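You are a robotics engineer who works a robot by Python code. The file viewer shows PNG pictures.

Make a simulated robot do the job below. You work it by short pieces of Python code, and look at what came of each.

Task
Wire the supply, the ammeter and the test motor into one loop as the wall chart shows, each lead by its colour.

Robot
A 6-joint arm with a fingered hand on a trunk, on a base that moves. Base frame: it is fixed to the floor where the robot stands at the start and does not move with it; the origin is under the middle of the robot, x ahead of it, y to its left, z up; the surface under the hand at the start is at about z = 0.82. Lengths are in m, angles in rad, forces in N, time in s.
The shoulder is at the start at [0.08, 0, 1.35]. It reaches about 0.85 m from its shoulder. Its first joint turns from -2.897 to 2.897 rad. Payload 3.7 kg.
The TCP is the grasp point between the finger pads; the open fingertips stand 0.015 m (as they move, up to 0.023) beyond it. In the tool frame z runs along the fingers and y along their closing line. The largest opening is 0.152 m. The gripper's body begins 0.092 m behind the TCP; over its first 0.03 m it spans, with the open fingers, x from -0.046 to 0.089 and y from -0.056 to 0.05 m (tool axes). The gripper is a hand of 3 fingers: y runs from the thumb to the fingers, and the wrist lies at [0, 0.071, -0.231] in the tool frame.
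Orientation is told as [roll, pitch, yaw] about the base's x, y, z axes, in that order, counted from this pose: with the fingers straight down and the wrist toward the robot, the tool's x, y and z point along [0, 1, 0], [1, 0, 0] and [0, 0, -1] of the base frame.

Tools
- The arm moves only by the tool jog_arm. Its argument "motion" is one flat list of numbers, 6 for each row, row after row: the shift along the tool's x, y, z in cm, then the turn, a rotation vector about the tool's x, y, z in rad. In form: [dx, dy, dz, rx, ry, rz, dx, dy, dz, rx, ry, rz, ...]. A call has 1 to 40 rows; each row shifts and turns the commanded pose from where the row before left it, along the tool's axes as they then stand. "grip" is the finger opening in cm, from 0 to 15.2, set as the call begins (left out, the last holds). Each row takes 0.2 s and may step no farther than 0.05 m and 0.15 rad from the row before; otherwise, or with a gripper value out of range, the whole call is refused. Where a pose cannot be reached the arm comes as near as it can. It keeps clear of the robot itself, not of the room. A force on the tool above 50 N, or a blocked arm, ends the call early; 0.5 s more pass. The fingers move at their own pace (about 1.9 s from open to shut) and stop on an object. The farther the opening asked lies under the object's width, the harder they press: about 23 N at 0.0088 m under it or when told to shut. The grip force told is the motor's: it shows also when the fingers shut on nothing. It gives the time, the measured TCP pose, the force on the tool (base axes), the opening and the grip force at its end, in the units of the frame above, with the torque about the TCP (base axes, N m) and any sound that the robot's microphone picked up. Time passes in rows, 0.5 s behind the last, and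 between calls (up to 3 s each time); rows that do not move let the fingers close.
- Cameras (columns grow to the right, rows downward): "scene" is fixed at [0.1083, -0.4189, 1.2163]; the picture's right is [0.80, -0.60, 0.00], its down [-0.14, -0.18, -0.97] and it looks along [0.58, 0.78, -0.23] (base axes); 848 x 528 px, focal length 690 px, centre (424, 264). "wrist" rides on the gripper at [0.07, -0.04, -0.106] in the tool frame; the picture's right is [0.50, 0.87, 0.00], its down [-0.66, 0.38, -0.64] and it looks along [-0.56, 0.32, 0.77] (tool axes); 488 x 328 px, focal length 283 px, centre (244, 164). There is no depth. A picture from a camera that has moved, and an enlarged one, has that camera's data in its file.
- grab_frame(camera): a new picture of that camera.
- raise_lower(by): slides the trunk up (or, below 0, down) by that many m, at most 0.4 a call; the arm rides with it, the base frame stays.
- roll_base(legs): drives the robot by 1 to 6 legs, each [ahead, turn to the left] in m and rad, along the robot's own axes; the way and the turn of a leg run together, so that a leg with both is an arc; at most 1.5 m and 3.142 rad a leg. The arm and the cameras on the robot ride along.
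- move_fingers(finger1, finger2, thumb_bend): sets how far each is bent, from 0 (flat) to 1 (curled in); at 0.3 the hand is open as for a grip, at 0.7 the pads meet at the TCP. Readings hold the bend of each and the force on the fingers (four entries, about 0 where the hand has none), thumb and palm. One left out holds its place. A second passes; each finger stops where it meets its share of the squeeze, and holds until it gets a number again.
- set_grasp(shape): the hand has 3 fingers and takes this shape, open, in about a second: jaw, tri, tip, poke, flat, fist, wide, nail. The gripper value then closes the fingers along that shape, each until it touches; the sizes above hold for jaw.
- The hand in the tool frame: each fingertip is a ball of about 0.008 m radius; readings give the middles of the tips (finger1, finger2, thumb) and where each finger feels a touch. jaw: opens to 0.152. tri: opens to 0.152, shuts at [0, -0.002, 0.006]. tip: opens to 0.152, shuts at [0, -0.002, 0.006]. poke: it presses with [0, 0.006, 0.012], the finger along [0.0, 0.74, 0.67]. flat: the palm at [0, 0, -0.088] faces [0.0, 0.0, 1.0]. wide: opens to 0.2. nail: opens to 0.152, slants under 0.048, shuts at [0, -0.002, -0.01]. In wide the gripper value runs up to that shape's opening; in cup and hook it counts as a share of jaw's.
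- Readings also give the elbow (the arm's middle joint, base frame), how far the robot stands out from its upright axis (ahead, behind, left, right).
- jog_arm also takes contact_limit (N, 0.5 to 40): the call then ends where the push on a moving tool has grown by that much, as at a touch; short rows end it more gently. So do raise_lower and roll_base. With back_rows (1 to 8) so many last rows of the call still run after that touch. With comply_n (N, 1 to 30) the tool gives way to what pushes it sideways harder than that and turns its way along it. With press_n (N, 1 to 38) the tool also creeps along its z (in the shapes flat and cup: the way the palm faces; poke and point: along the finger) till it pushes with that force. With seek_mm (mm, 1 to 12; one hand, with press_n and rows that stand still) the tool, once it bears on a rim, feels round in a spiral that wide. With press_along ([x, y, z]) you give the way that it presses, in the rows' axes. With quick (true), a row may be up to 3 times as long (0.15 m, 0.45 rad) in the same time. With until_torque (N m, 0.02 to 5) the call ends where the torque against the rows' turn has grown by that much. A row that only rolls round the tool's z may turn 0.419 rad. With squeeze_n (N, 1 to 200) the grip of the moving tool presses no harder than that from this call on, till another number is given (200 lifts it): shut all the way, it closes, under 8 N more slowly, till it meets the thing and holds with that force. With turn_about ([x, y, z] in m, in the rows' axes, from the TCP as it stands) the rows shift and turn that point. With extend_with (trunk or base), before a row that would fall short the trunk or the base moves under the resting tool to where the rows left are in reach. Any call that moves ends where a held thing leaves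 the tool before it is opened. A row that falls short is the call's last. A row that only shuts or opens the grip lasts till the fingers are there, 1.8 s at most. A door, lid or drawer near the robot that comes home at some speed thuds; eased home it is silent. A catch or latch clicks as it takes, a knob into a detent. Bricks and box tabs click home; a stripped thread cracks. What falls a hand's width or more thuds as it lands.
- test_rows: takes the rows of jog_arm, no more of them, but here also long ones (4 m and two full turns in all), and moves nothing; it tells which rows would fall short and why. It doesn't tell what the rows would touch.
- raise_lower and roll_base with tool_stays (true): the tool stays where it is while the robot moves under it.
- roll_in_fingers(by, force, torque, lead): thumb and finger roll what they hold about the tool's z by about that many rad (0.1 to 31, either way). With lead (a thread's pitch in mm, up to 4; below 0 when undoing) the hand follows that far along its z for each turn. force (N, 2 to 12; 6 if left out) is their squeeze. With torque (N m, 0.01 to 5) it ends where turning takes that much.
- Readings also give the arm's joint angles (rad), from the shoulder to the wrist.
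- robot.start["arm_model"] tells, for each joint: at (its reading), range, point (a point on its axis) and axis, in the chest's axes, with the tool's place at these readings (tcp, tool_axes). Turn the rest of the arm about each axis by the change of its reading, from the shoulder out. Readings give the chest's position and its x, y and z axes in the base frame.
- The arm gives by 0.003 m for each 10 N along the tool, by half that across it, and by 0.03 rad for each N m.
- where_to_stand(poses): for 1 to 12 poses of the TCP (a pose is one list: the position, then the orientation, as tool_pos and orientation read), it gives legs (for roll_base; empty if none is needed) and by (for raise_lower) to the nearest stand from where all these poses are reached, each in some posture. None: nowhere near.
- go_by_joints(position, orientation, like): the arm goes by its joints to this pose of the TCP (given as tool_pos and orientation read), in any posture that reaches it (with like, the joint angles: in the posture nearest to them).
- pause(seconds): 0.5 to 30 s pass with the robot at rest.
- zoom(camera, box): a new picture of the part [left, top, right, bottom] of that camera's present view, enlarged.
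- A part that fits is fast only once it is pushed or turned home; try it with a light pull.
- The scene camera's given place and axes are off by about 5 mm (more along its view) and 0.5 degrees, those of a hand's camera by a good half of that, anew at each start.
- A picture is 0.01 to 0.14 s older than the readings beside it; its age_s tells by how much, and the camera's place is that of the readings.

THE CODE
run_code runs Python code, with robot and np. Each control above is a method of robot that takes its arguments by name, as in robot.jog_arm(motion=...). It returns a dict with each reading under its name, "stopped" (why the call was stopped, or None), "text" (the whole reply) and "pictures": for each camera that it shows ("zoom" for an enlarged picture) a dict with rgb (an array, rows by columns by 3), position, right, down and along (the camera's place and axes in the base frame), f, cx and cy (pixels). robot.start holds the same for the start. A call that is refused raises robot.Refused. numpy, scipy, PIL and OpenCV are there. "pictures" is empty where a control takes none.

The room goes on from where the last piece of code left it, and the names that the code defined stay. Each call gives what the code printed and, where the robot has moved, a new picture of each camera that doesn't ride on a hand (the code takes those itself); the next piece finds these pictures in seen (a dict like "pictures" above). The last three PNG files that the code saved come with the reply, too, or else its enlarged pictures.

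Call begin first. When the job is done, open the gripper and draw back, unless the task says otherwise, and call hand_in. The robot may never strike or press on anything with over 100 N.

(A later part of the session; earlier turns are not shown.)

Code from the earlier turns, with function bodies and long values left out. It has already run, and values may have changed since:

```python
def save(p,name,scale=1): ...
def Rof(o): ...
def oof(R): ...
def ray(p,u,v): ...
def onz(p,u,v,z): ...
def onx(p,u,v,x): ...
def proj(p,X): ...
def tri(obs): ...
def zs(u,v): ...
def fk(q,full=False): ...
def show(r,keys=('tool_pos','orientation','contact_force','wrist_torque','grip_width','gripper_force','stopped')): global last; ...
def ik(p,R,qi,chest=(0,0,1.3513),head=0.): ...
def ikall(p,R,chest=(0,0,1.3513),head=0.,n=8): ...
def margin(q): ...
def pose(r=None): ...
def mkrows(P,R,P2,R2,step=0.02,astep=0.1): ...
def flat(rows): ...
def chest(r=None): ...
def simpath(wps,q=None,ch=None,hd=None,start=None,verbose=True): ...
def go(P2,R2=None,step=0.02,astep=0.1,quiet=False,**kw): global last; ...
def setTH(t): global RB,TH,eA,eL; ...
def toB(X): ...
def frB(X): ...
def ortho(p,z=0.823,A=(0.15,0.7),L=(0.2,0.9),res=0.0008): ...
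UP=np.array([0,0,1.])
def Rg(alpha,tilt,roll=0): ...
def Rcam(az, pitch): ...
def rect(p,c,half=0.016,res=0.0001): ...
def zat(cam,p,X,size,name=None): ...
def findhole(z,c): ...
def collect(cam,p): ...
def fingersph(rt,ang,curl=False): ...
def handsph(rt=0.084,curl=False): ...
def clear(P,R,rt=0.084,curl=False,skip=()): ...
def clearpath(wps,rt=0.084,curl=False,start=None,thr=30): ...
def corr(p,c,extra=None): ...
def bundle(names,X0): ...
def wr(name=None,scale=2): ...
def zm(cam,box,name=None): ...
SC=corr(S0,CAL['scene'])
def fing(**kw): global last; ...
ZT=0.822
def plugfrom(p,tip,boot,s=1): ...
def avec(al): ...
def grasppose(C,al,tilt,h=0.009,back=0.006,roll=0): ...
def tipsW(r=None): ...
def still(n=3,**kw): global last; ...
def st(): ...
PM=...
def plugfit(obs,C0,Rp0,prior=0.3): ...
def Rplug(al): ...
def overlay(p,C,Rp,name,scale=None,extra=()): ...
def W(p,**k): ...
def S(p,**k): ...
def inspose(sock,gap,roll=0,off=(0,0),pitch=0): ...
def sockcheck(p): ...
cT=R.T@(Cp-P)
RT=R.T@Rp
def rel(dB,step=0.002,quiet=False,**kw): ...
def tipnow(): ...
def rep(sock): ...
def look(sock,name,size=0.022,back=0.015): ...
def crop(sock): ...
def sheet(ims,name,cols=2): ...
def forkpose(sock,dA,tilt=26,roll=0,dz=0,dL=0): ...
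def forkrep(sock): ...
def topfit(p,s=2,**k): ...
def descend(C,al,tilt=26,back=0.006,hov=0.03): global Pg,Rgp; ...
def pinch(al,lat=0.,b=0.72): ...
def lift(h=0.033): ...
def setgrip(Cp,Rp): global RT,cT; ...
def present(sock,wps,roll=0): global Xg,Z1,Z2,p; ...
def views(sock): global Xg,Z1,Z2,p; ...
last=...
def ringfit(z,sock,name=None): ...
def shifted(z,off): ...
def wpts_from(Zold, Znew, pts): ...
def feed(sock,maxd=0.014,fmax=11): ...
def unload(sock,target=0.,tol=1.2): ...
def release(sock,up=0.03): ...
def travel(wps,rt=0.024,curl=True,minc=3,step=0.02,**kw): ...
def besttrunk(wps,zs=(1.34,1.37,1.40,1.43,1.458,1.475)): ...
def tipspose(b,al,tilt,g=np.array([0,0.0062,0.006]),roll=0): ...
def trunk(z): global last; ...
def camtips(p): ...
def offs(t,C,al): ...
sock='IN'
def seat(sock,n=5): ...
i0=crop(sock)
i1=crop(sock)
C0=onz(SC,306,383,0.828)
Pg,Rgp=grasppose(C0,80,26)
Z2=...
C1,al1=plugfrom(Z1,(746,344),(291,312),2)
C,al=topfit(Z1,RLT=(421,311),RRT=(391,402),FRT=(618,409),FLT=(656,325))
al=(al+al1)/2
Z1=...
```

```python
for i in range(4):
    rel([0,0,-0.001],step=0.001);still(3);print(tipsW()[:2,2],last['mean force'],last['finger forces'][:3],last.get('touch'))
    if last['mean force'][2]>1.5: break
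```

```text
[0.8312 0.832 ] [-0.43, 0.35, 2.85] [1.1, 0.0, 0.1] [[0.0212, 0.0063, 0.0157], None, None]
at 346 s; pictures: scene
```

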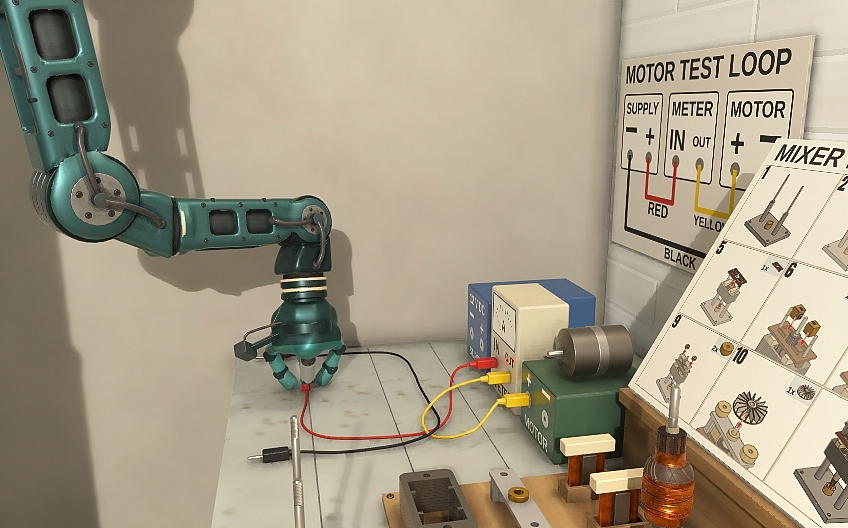

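```python
a=toB(avec(al));rel(-a*0.0015+np.array([0,0,0.0025]))
fing(finger1=0.655,finger2=0.655);fing(finger1=0.73,finger2=0.73)
lift(0.035)
P,R=pose();Xg=P+R@cT
p=wr();Z1=zat('wrist',p,Xg,0.03,'a.png')
sock='S+'
Rp=R@RT;print({n:tuple(np.round(proj(Z1,Xg+Rp@PM[n])*2).astype(int).tolist()) for n in ['boot','RLT','RRT','FRT','RLB']})
pre=[(frB([0.37,0.625,0.872]),Rg(50,25)),(frB([0.45,0.625,0.877]),Rg(10,25))]
besttrunk(pre+[inspose(sock,0.012),inspose(sock,-0.022)],zs=(1.43,1.445,1.458,1.47))
```

```text
bend [0.65, 0.65, 1.0] tips [[0.0164, 0.0093, 0.0058], [-0.0156, 0.0096, 0.0061], [0.0007, 0.0302, -0.0407]] ff [0.1, 0.0, 0.0, 0.0, 0.0, 0.0] F [0.2, 0.4, 1.3] w 0.038
bend [0.66, 0.67, 1.0] tips [[0.0123, 0.0065, 0.007], [-0.0119, 0.0077, 0.0072], [0.0001, 0.03, -0.0412]] ff [8.6, 9.7, 0.0, 0.1, 0.0, 0.0] F [0.3, 0.6, 3.2] w 0.0392
go: pos [0.5301 0.4234 0.8409] err mm [-0.9  0.8 -2.4] ang 0.002 F [0.2, 0.2, 0.2] stop None q [-0.363, -0.021, 0.0, 1.538, -0.236, -1.641, -1.082]
tips [[0.0123, 0.0065, 0.007], [-0.0119, 0.0077, 0.0072]] ff [8.1, 8.1, 0.1] F [0.2, 0.2, 0.2] touch [[0.0067, 0.0056, 0.0069], [-0.0051, 0.0068, 0.0073], None]
go: pos [0.5328 0.4218 0.8703] err mm [ 1.8 -0.8 -0. ] ang 0.002 F [-0.6, 0.6, -0.2] stop None q [-0.36, -0.03, 0.0, 1.662, -0.239, -1.752, -1.114]
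tips [[0.0123, 0.0065, 0.007], [-0.0119, 0.0077, 0.0072]] ff [8.1, 8.1, 0.0] F [-0.6, 0.6, -0.2] touch [[0.0069, 0.0063, 0.0074], [-0.0057, 0.0067, 0.0076], None]
{'boot': (255, 288), 'RLT': (413, 304), 'RRT': (348, 399), 'FRT': (596, 433), 'RLB': (368, 213)}
1.43 start 0.0 err 0.0 margin 0.0
1.445 start 0.0 err 0.0 margin 0.06
1.458 start 0.0 err 0.005 margin 0.0
1.47 start 0.0 err 0.03 margin 0.0
at 352 s; pictures: scene, a.png
```

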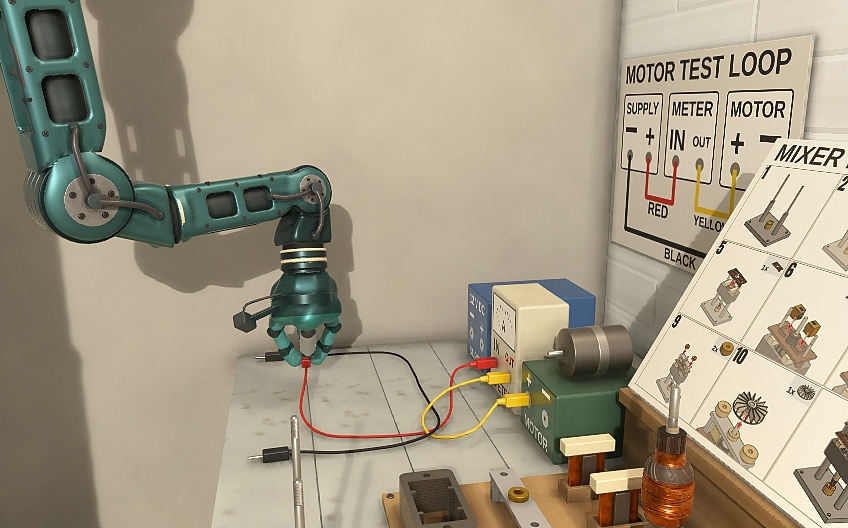

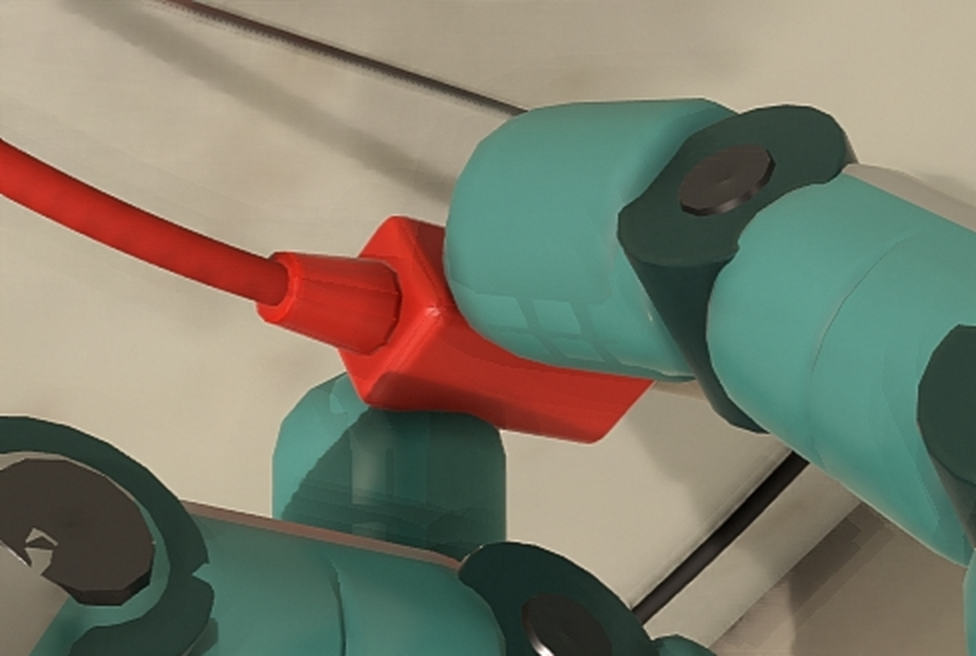

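```python
if travel(pre+[inspose(sock,0.06,off=(0,0.002))],0.014,step=0.01,contact_limit=6):
    trunk(1.42);st()
    present(sock,[])
    off=ringfit(Z1,sock,'c.png')
```

```text
q [-0.36  0.12  0.    1.48 -0.1  -1.85 -0.38] err 0.0 margin 0.15 jump 0.15
  q [-0.32  0.35  0.    1.18  0.08 -1.78  0.3 ] err 0.0 margin 0.15 jump 0.15
  q [-0.32  0.42  0.    1.08  0.13 -1.76  0.51] err 0.0 margin 0.15 jump 0.15
  clear {}
go: pos [0.5997 0.4104 0.874 ] err mm [0.4 0.1 2. ] ang 0.005 F [-0.8, 0.5, 0.3] stop None q [-0.358, 0.117, 0.0, 1.497, -0.093, -1.855, -0.377]
go: pos [0.6697 0.3769 0.8767] err mm [-2.1  0.4 -0.3] ang 0.001 F [-0.4, -0.4, -0.6] stop None q [-0.321, 0.344, 0.0, 1.185, 0.075, -1.778, 0.3]
go: pos [0.6787 0.3738 0.8751] err mm [ 0.9 -0.4 -1.6] ang 0.003 F [0.1, 0.1, -0.1] stop None q [-0.325, 0.417, 0.0, 1.072, 0.134, -1.754, 0.51]
trunk [0.154, 0.3943, 1.4226] [0.6784, 0.374, 0.8749] None
tips [[0.0123, 0.0065, 0.007], [-0.0119, 0.0077, 0.0072]] ff [8.1, 8.0, 0.1] F [-1.2, 0.2, 0.0] touch [[0.0071, 0.0071, 0.0062], [-0.0061, 0.0073, 0.0066], None]
  q [-0.28  0.55  0.    1.01  0.12 -1.84  0.47] err 0.0 margin 0.11 jump 0.15
  q [-0.25  0.68  0.    0.77  0.11 -1.73  0.43] err 0.0 margin 0.11 jump 0.24
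  clear {'supply': (9, 'f1_2'), 'meter': (12, 'f2_2')}
go: pos [0.7216 0.3538 0.8761] err mm [ 0.3 -0.1  1.4] ang 0.003 F [-0.1, -0.2, -0.9] stop None q [-0.278, 0.55, 0.0, 1.03, 0.124, -1.854, 0.471]
tips [[0.0123, 0.0065, 0.007], [-0.0119, 0.0077, 0.0072]] ff [7.9, 8.0, 0.0] F [-0.1, -0.2, -0.9] touch [[0.0072, 0.0075, 0.0066], [-0.0067, 0.0074, 0.0066], None]
M- seen - map (mm) [0.   1.02 0.44]
S- seen - map (mm) [-0.   -0.66 -0.07]
pred W {'boot': (183, 269), 'RLT': (346, 287), 'RRT': (277, 385), 'FRT': (530, 422), 'RLB': (298, 193)}
pred S {'boot': (262, 276), 'tip': (497, 260), 'RLT': (299, 243), 'RRB': (310, 304), 'FRB': (429, 295)} sock [543.248  262.3945]
ring seen - map mm [-0.  -0.6 -0.1]
at 364 s; pictures: scene, a.png, b.png, c.png
```

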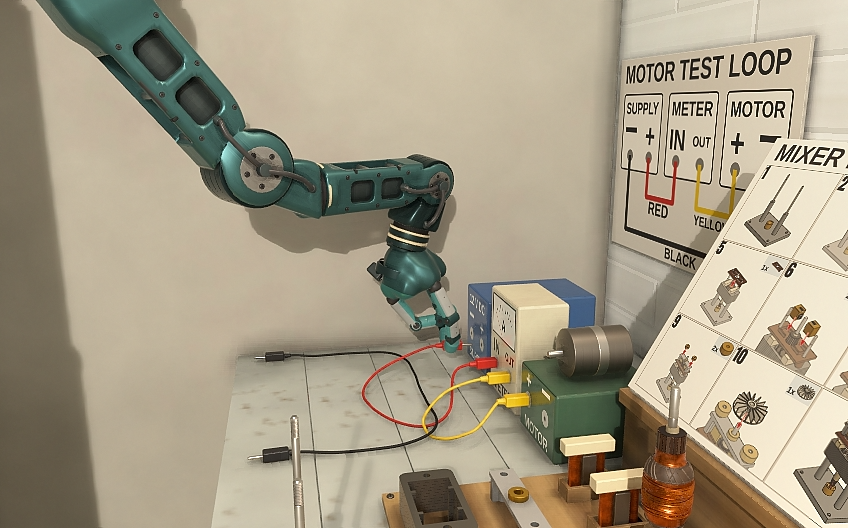

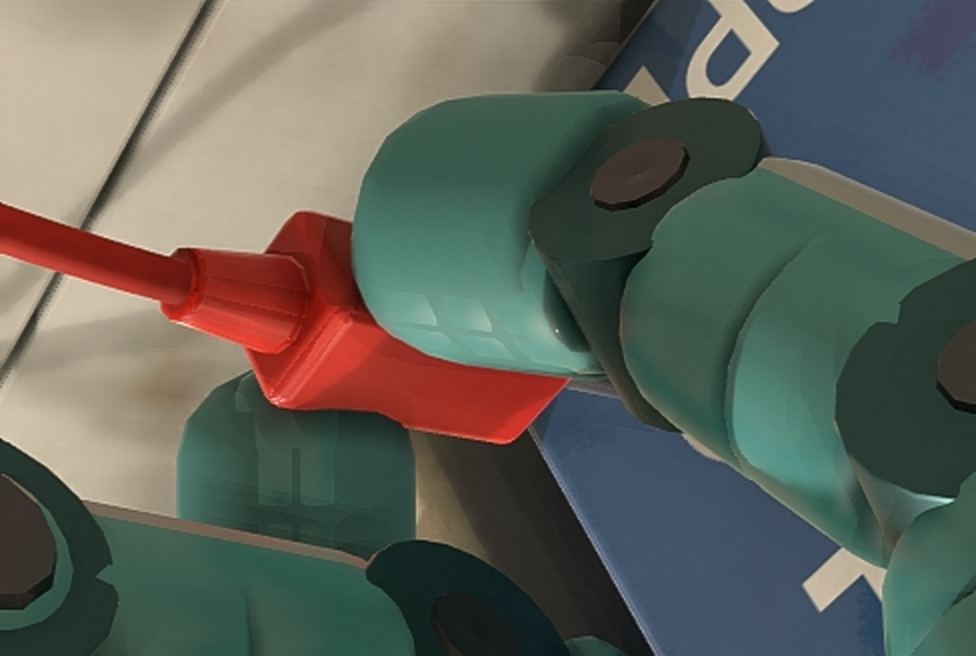

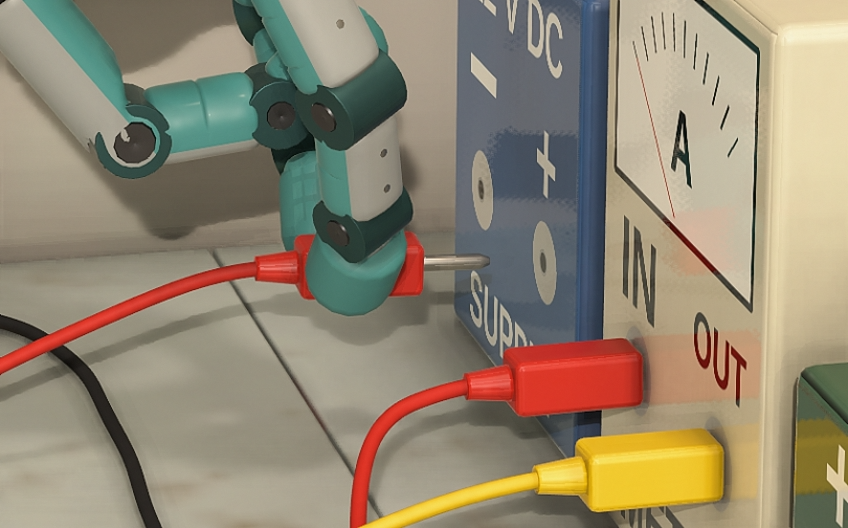

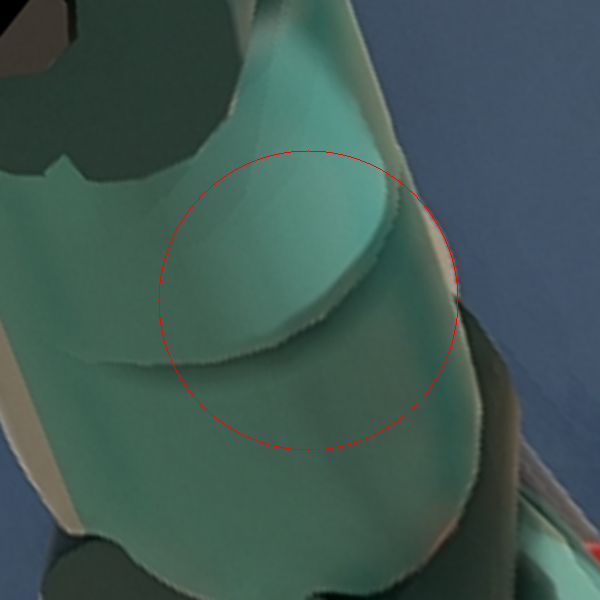

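```python
Z1c=shifted(Z1,off)
WP=W(Z1c,boot=(178,284),RLT=(346,312),RRT=(273,405),FRT=(513,445),RLB=(301,210));Zold=Z1c
Cp,Rp=plugfit(WP+S(Z2,boot=(257,269),tip=(490,261),RLT=(294,238),RRB=(304,298),FRB=(422,294),FRT=(423,247)),Xg,pose()[1]@RT)
setgrip(Cp,Rp);rep(sock)
go(*inspose(sock,0.004),step=0.003,astep=0.03,contact_limit=4);still(2);rep(sock)
views(sock);off=ringfit(Z1,sock,'c.png')
```

```text
res mm {'bootw': [-0.2, 0.0], 'RLTw': [-0.4, -0.5], 'RRTw': [-0.6, -0.3], 'FRTw': [-0.1, -0.4], 'RLBw': [-0.7, -0.1], 'boots': [-0.1, -0.4], 'tips': [0.9, -0.3], 'RLTs': [0.4, -0.7], 'RRBs': [-0.2, -0.2], 'FRBs': [0.2, -0.2], 'FRTs': [0.5, 0.2]}
centre [0.5198 0.625  0.8701] tip [0.5527 0.6236 0.8694] yaw -2.4 pitch -1.2 roll 1.2
cT [-0.      0.0116  0.0114] axisT [-0.0169  0.9129  0.4079]
tip-sock mm [-13.   -1.9   2.2] F_B [-0.  -0.2 -0.9] ff [7.9, 8.0] tips [[0.0123, 0.0065, 0.007], [-0.0119, 0.0077, 0.0072]] stop None []
go: pos [0.7306 0.3513 0.8724] err mm [ 1.   1.3 -0.5] ang 0.005 F [-0.3, 0.1, 0.3] stop None q [-0.281, 0.572, 0.0, 0.976, 0.087, -1.813, 0.428]
tip-sock mm [-3.7  1.4 -0.4] F_B [ 0.3 -0.  -0.4] ff [7.9, 8.0] tips [[0.0123, 0.0065, 0.007], [-0.0119, 0.0077, 0.0072]] stop None []
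M- seen - map (mm) [0.   2.68 0.56]
S- seen - map (mm) [ 0.   -0.04  0.14]
pred W {'boot': (193, 264), 'RLT': (358, 286), 'RRT': (282, 382), 'FRT': (526, 423), 'RLB': (308, 189)}
pred S {'boot': (264, 275), 'tip': (495, 260), 'RLT': (300, 243), 'RRB': (311, 303), 'FRB': (428, 295)} sock [510.843  259.2683]
ring seen - map mm [0.  0.2 0.1]
at 366 s; pictures: scene, a.png, b.png, c.png
```

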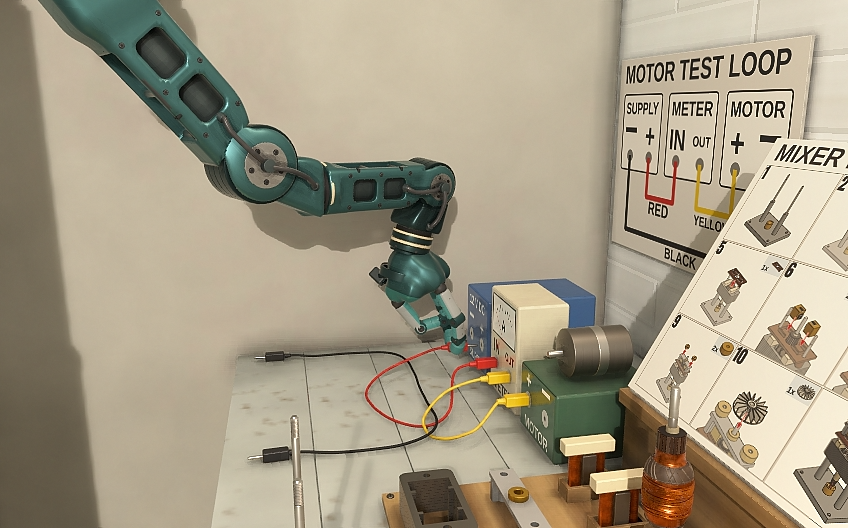

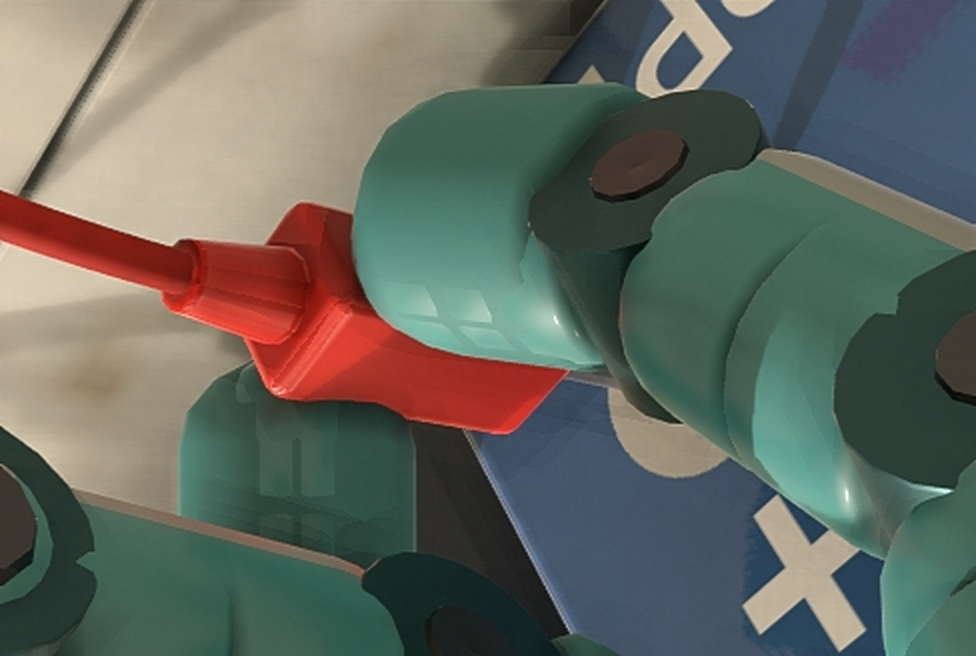

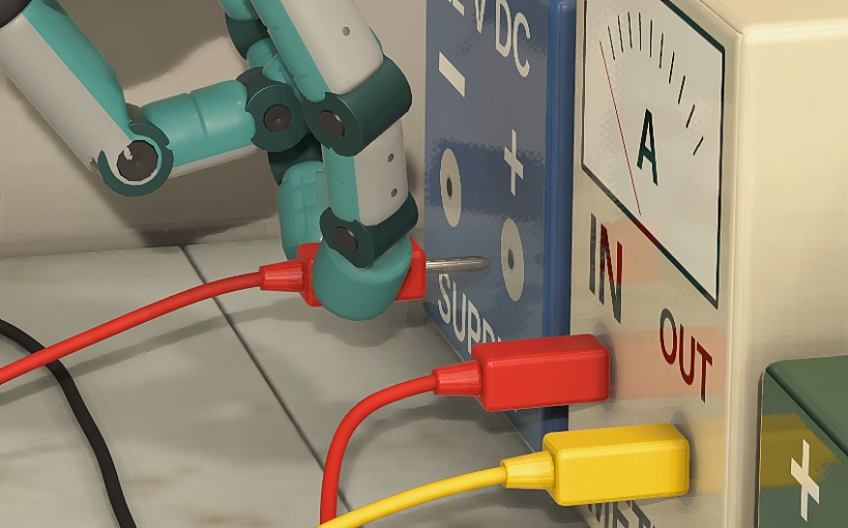

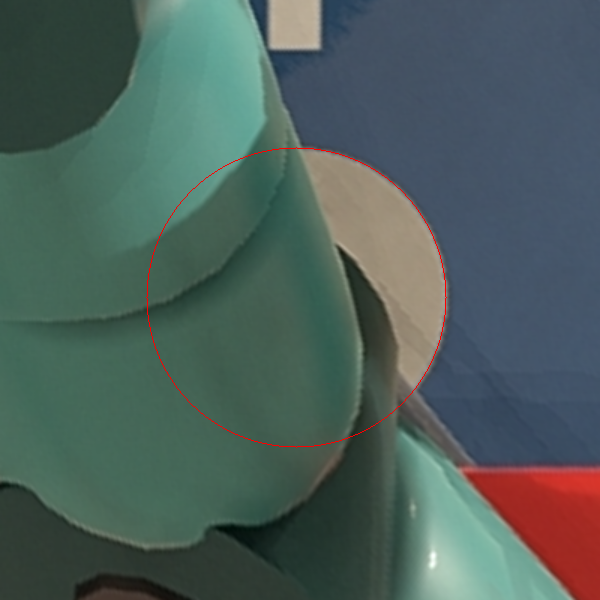

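```python
Z1c=shifted(Z1,off)
Cp,Rp=plugfit(wpts_from(Zold,Z1c,WP)+S(Z2,boot=(261,278),tip=(489,263),RLT=(297,246),RRB=(309,306),FRB=(424,298),FRT=(425,251)),Xg,pose()[1]@RT)
setgrip(Cp,Rp);rep(sock)
ims=feed(sock,maxd=0.020)
```

```text
res mm {'bootw': [-0.2, 0.0], 'RLTw': [-0.3, -0.4], 'RRTw': [-0.6, -0.3], 'FRTw': [-0.1, -0.5], 'RLBw': [-0.7, -0.2], 'boots': [0.1, -0.3], 'tips': [0.8, -0.3], 'RLTs': [0.2, -0.6], 'RRBs': [-0.2, -0.4], 'FRBs': [0.3, -0.3], 'FRTs': [0.3, 0.3]}
centre [0.5281 0.6255 0.8669] tip [0.5611 0.6255 0.8668] yaw 0.0 pitch -0.2 roll 0.8
cT [-0.0014  0.0107  0.0109] axisT [-0.0148  0.9114  0.4113]
tip-sock mm [-4.7  0.1 -0.4] F_B [ 0.3 -0.  -0.4] ff [7.9, 8.0] tips [[0.0123, 0.0065, 0.007], [-0.0119, 0.0077, 0.0072]] stop None []
tip-sock mm [ 0.4 -0.8  0.4] F_B [0.3 0.  0.1] ff [8.0, 8.0] tips [[0.0123, 0.0065, 0.007], [-0.0119, 0.0077, 0.0072]] stop None []
tip-sock mm [ 4.6 -0.3  0.5] F_B [-0.1  0.  -0.2] ff [8.1, 8.0] tips [[0.0123, 0.0065, 0.007], [-0.0119, 0.0077, 0.0072]] stop None []
tip-sock mm [ 6.8 -1.4  1.1] F_B [-3.  -0.4 -0.1] ff [8.9, 9.1] tips [[0.0123, 0.0065, 0.007], [-0.0119, 0.0077, 0.0072]] stop None []
tip-sock mm [ 9.4 -0.7 -0. ] F_B [-2.6 -0.2  0.3] ff [9.1, 9.2] tips [[0.0123, 0.0065, 0.007], [-0.0119, 0.0077, 0.0072]] stop None []
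tip-sock mm [11.2 -0.1  1. ] F_B [-3.6 -0.2  0.6] ff [9.1, 9.5] tips [[0.0123, 0.0065, 0.007], [-0.0119, 0.0077, 0.0072]] stop None []
tip-sock mm [12.4 -0.5  0.1] F_B [-6.8 -0.1  0.5] ff [9.7, 10.2] tips [[0.0123, 0.0065, 0.007], [-0.0119, 0.0077, 0.0072]] stop None []
tip-sock mm [13.9 -0.4 -0. ] F_B [-8.2 -0.4  1.2] ff [10.7, 11.1] tips [[0.0121, 0.0068, 0.0069], [-0.0119, 0.0077, 0.0072]] stop None []
tip-sock mm [16.3 -0.5 -1.1] F_B [-11.7  -1.    1.3] ff [11.7, 12.9] tips [[0.0121, 0.0068, 0.0069], [-0.0119, 0.0077, 0.0072]] stop None []
at 381 s; pictures: scene, a.png
```

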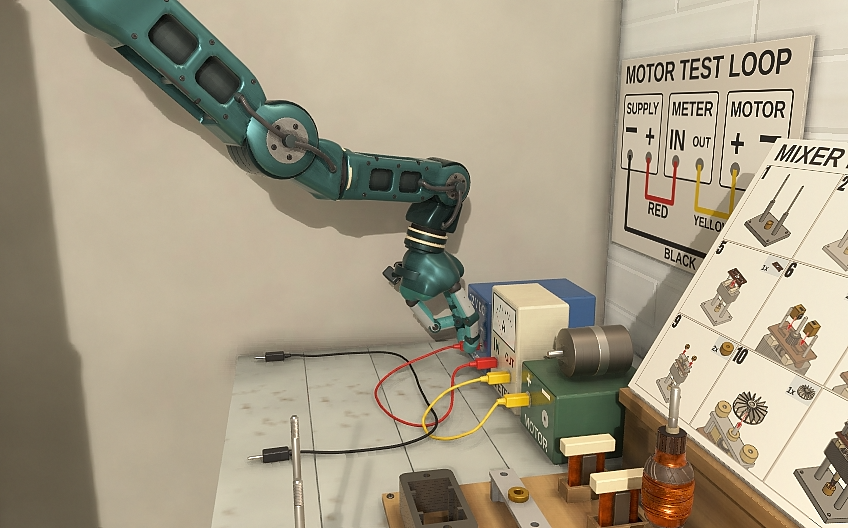

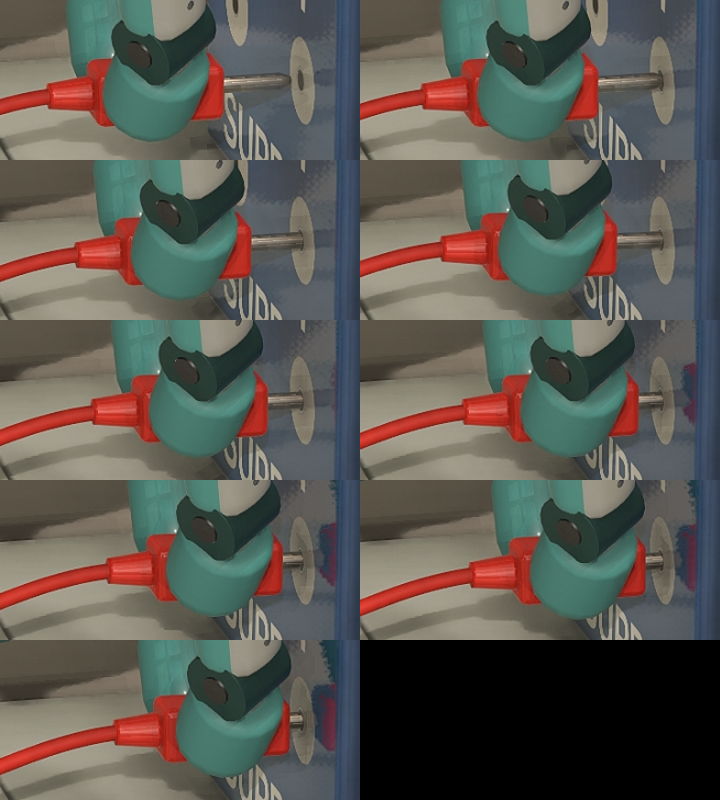

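```python
seat(sock,4)
```

```text
tip-sock mm [19.8  0.2 -1.4] F_B [-8.7 -0.9  0.4] ff [11.0, 12.4] tips [[0.0121, 0.0068, 0.0069], [-0.0119, 0.0077, 0.0072]] stop None []
tip-sock mm [20.   0.3 -1.3] F_B [-9.8 -1.4  0.3] ff [11.1, 12.7] tips [[0.0121, 0.0068, 0.0069], [-0.0119, 0.0077, 0.0072]] stop None []
at 384 s; pictures: scene, a.png
```

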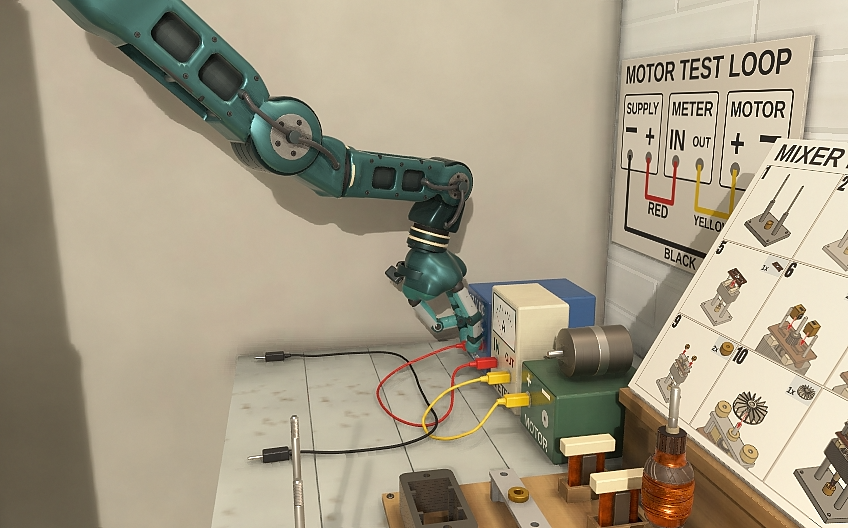

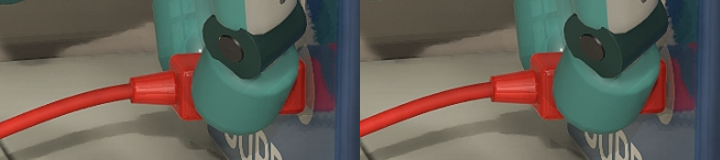

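```python
rel([0.002,0,0],step=0.001);still(3);rep(sock);ia=crop(sock)
unload(sock);i0=crop(sock);unload(sock,3.0,0.8);i1=crop(sock);unload(sock);release(sock);sheet([ia,i0,i1,crop(sock)],'c.png')
trunk(1.445)
fing(finger1=0.55,finger2=0.55)
if travel([(frB([0.47,0.62,0.90]),Rg(10,32))],0.037):
    trunk(1.475)
    if travel([(frB([0.37,0.63,0.89]),Rg(70,28)),(frB([0.29,0.68,0.89]),Rg(125,28))],0.037):
        C0=frB([0.256,0.747,0.828]);p=wr('a.png');Z1=zat('wrist',p,C0,0.05,'b.png')
```

```text
tip-sock mm [21.1 -1.4 -0.8] F_B [-12.3  -0.7   0.7] ff [12.0, 12.6] tips [[0.0121, 0.0068, 0.0069], [-0.0119, 0.0077, 0.0072]] stop None []
tip-sock mm [18.8 -1.   0.4] F_B [ 0.9 -0.3 -1.9] ff [7.6, 8.0] tips [[0.0127, 0.007, 0.0066], [-0.0119, 0.0077, 0.0072]] stop None []
tip-sock mm [18.4 -0.9  0.2] F_B [ 3.6 -0.8 -0.6] ff [6.7, 7.8] tips [[0.0127, 0.007, 0.0066], [-0.0119, 0.0077, 0.0072]] stop None []
tip-sock mm [18.9 -1.   0.3] F_B [ 0.4 -0.4 -1.4] ff [7.7, 8.0] tips [[0.0127, 0.007, 0.0066], [-0.0119, 0.0077, 0.0072]] stop None []
bend [0.62, 0.62, 1.0] tips [[0.0199, 0.0122, 0.0065], [-0.0212, 0.012, 0.0057], [-0.0002, 0.0297, -0.0413]] ff [0.0, 0.1, 0.0, 0.0, 0.0, 0.1] F [-0.3, 0.2, -0.8] w 0.0389
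trunk [0.1536, 0.3939, 1.4408] [0.7392, 0.346, 0.9032] None
bend [0.55, 0.55, 1.0] tips [[0.0309, 0.0189, 0.0058], [-0.0319, 0.0183, 0.006], [0.0001, 0.0283, -0.0396]] ff [0.0, 0.0, 0.0, 0.1, 0.1, 0.1] F [0.3, -0.4, 0.0] w 0.0415
  q [-0.31  0.3   0.    1.43  0.04 -1.87  0.29] err 0.0 margin 0.14 jump 0.27
  clear {'supply': (13, 'f2_5'), 'meter': (16, 'f2_5')}
go: pos [0.687  0.3646 0.9013] err mm [-0.9  1.1  1.3] ang 0.008 F [0.6, -0.2, 0.3] stop None q [-0.309, 0.3, 0.0, 1.438, 0.04, -1.876, 0.291]
trunk [0.1537, 0.3939, 1.4741] [0.6869, 0.3643, 0.9004] None
  q [-0.32  0.12  0.    1.54 -0.15 -1.81 -0.78] err 0.0 margin 0.19 jump 0.15
  q [-0.52  0.11  0.    1.55 -0.21 -1.67 -1.53] err 0.0 margin 0.19 jump 0.15
  clear {}
go: pos [0.6009 0.4156 0.8896] err mm [-0.5  0.8 -0.4] ang 0.007 F [0.2, 0.1, -0.3] stop None q [-0.321, 0.113, 0.0, 1.538, -0.147, -1.798, -0.775]
go: pos [0.5522 0.4929 0.8913] err mm [ 2.2 -1.   1.3] ang 0.005 F [0.1, 0.4, 0.6] stop None q [-0.515, 0.117, 0.0, 1.541, -0.211, -1.672, -1.538]
at 410 s; pictures: scene, c.png, a.png, b.png
```

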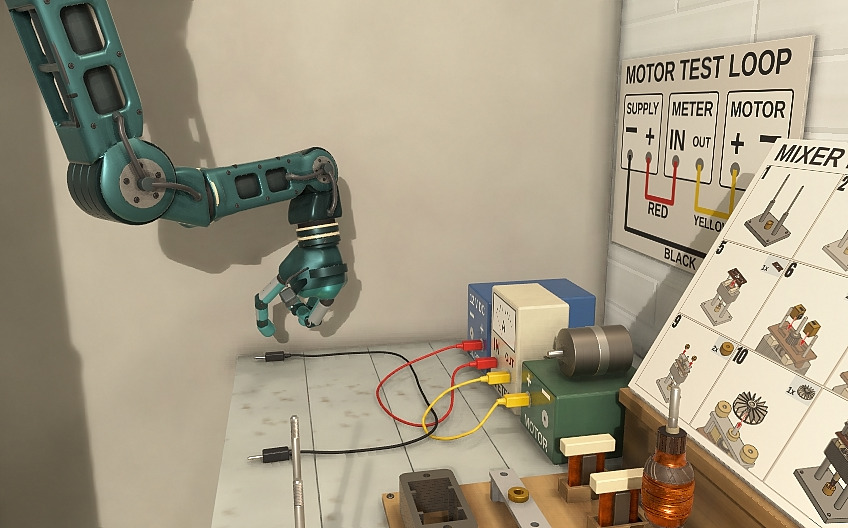

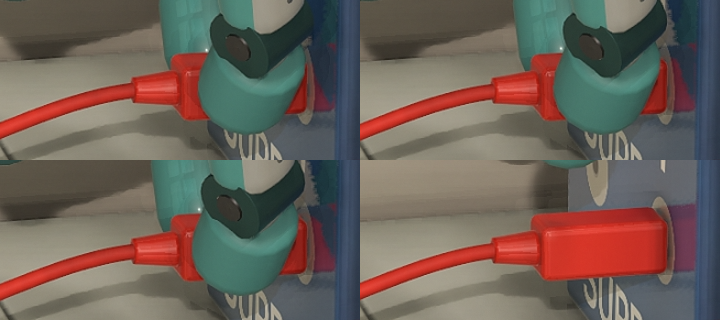

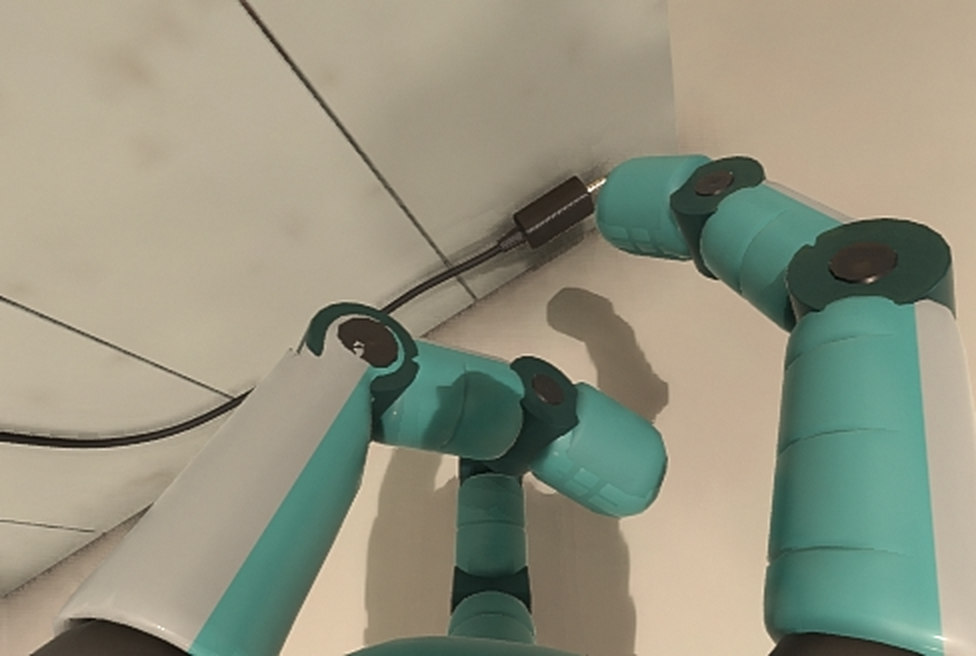

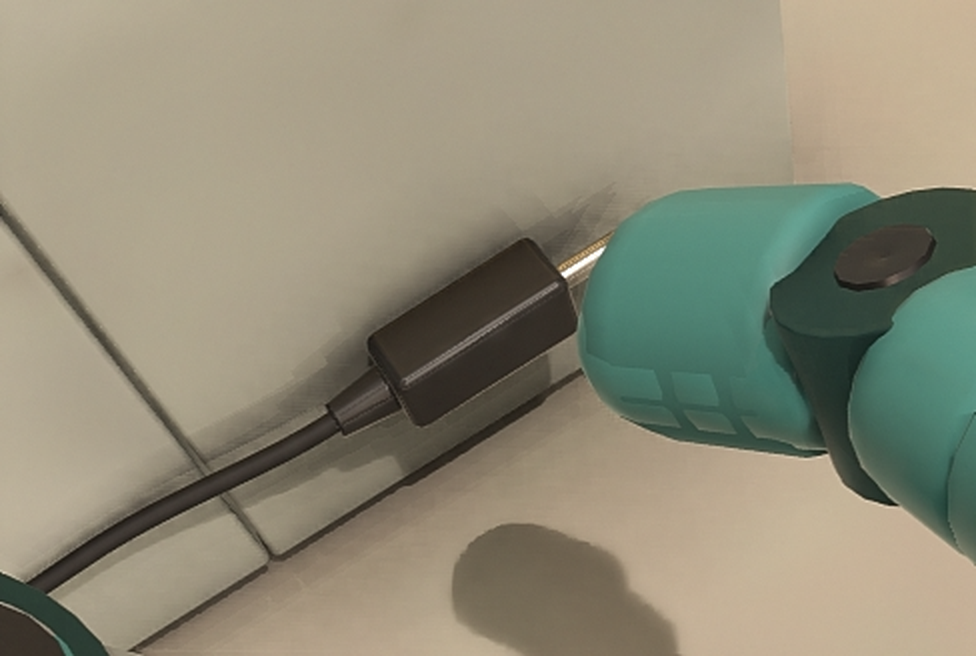

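```python
C,al=topfit(Z1,RLT=(399,387),RRT=(420,428),FRT=(577,329),FLT=(563,281))
print('wall foot',[toB(onz(Z1,u/2,v/2,ZT)) for u,v in [(135,650),(275,559),(580,374)]])
print('table front',[toB(onz(Z1,u/2,v/2,ZT)) for u,v in [(779,0),(793,175)]])
print('cord',[toB(onz(Z1,u/2,v/2,0.825)) for u,v in [(335,420),(215,485),(40,585)]],[toB(onz(p,u/2,v/2,0.824)) for u,v in [(240,400),(120,440),(0,437)]])
for t in (26,30,35,40):
    print(t,{k:v for k,v in clear(*tipspose([0.275,0.7655,0.8315],90,t),0.0125,True).items() if v[0]<30})
```

```text
top centre [0.2586 0.7458] alpha -179.7 res mm 0.6
wall foot [array([0.3343, 0.7782, 0.822 ]), array([0.3045, 0.7774, 0.822 ]), array([0.2428, 0.7791, 0.822 ])]
table front [array([0.1997, 0.7273, 0.822 ]), array([0.1997, 0.7635, 0.822 ])]
cord [array([0.2831, 0.7497, 0.825 ]), array([0.3044, 0.7473, 0.825 ]), array([0.336 , 0.7449, 0.825 ])] [array([0.4076, 0.7441, 0.824 ]), array([0.4491, 0.7253, 0.824 ]), array([0.4633, 0.6916, 0.824 ])]
26 {'wall': (1, 'f1_2'), 'table': (4, 'f1_6')}
30 {'wall': (2, 'f1_5'), 'table': (4, 'f1_6')}
35 {'wall': (3, 'f1_5'), 'table': (4, 'f1_6')}
40 {'wall': (3, 'f1_6'), 'table': (4, 'f1_6')}
at 410 s; pictures: none, as the robot has not moved
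```

```python
fing(finger1=0.68,finger2=0.68)
nud=[tipspose([0.274,0.72,0.875],90,34),tipspose([0.274,0.7635,0.852],90,34)]
besttrunk(nud+[tipspose([0.274,0.7635,0.83],90,34),tipspose([0.28,0.69,0.83],90,34)],zs=(1.44,1.474))
if travel(nud,0.0125,step=0.008,contact_limit=3):
    p=wr();print(camtips(p),tipsW());Z1=zat('wrist',p,C,0.04,'a.png')
    print('wall foot',[toB(onz(Z1,u/2,v/2,ZT)) for u,v in []])
    zat('scene',SC,C,0.04,'b.png')
```

```text
bend [0.67, 0.67, 1.0] tips [[0.0117, 0.007, 0.0075], [-0.012, 0.0063, 0.0072], [0.0003, 0.0294, -0.0394]] ff [0.1, 0.0, 0.1, 0.0, 0.0, 0.1] F [-0.7, 0.2, -1.1] w 0.0379
1.44 start 0.0 err 0.0 margin 0.19
1.474 start 0.0 err 0.0 margin 0.32
  q [-0.6   0.02  0.    1.59 -0.08 -1.67 -0.82] err 0.0 margin 0.32 jump 0.15
  q [-0.7   0.12  0.    1.37 -0.07 -1.57 -0.72] err 0.0 margin 0.32 jump 0.15
  clear {'wall': (5, 'f1_5'), 'table': (24, 'f1_6')}
go: pos [0.5479 0.5299 0.8764] err mm [-0.9  0.7 -0.1] ang 0.002 F [0.2, -0.3, 0.1] stop None q [-0.602, 0.014, 0.0, 1.587, -0.075, -1.672, -0.826]
go: pos [0.5672 0.5679 0.8536] err mm [-0.  -0.8  0.1] ang 0.003 F [0.5, 0.4, 0.1] stop None q [-0.693, 0.124, 0.0, 1.363, -0.068, -1.567, -0.728]
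[[0.261  0.7623 0.8522]
 [0.2823 0.7629 0.8516]] [[0.2632 0.7625 0.852 ]
 [0.2845 0.7631 0.8514]
 [0.275  0.7544 0.9052]]
wall foot []
at 416 s; pictures: scene, a.png, b.png
```

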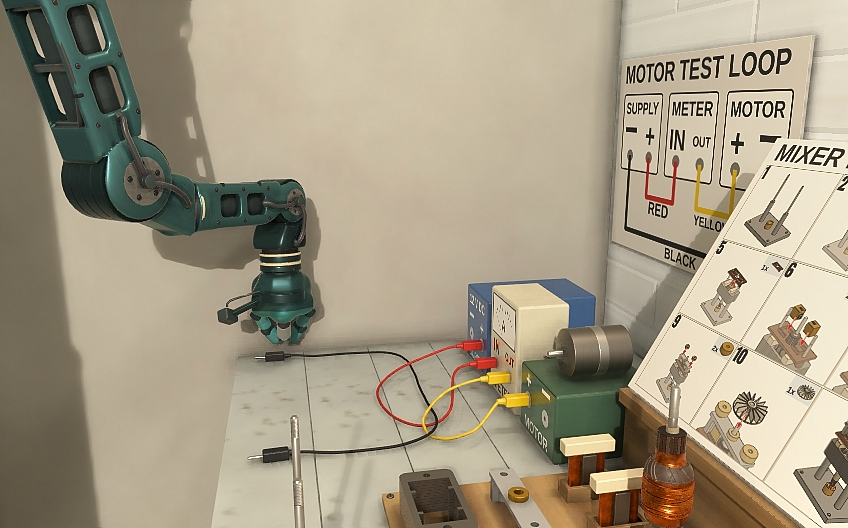

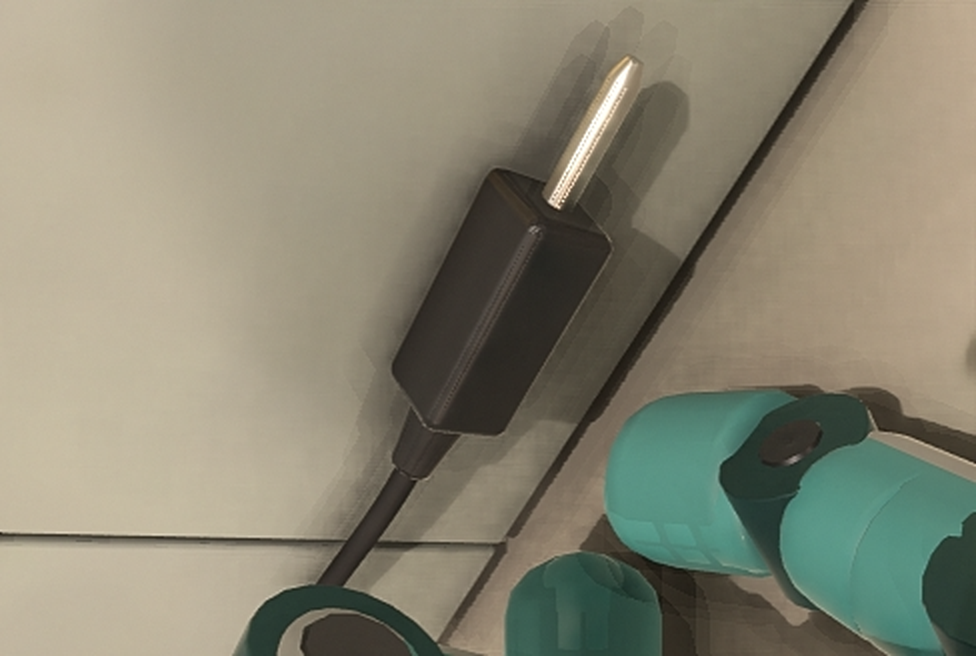

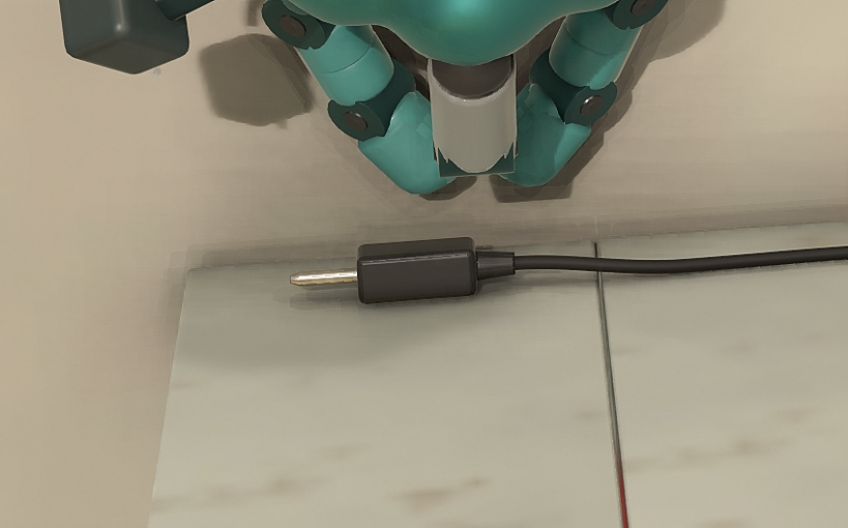

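```python
C,al=topfit(Z1,RLT=(428,430),RRT=(501,435),FRT=(611,246),FLT=(538,228))
print('wall foot',[toB(onz(Z1,u/2,v/2,ZT)) for u,v in [(505,543),(690,265),(855,10)]])
rel([0.003,0.001,-0.008],contact_limit=3)
rel([0,0,-0.018],step=0.001,contact_limit=2.5);print(tipsW(),last['stopped'])
if tipsW()[:2,2].mean()<0.8345:
    rel([0,0,0.0012])
    rel([0.004,-0.072,0],step=0.004,contact_limit=4);print(tipsW(),last['stopped'])
    zat('scene',SC,C-eL*0.06,0.05,'b.png')
    rel([0,0.005,0.0]);rel([0.0,0,0.045],step=0.008)
    fing(finger1=0.55,finger2=0.55)
    p=wr('a.png')
```

```text
top centre [0.2572 0.7463] alpha -179.3 res mm 0.5
wall foot [array([0.3021, 0.7786, 0.822 ]), array([0.2472, 0.7795, 0.822 ]), array([0.2109, 0.7793, 0.822 ])]
go: pos [0.5703 0.5672 0.8332] err mm [-0.5 -2.3  5.8] ang 0.0 F [0.3, 0.2, 2.4] stop stopped in row 17: the force on the tool changed by as much as was asked; the commanded pose now lies on the row's line, as far along as the tool got q [-0.688, 0.15, 0.0, 1.251, -0.068, -1.477, -0.726]
[[0.2675 0.7637 0.832 ]
 [0.2873 0.7638 0.8313]
 [0.2773 0.7548 0.885 ]] stopped in row 17: the force on the tool changed by as much as was asked; the commanded pose now lies on the row's line, as far along as the tool got
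[[0.2705 0.6928 0.831 ]
 [0.2919 0.6928 0.8309]
 [0.2805 0.684  0.8837]] None
bend [0.55, 0.55, 1.0] tips [[0.0319, 0.0175, 0.0056], [-0.0322, 0.0187, 0.0061], [-0.0002, 0.0291, -0.0421]] ff [0.0, 0.1, 0.1, 0.0, 0.0, 0.0] F [-1.1, 0.0, 0.0] w 0.0439
at 430 s; pictures: scene, b.png, a.png
```

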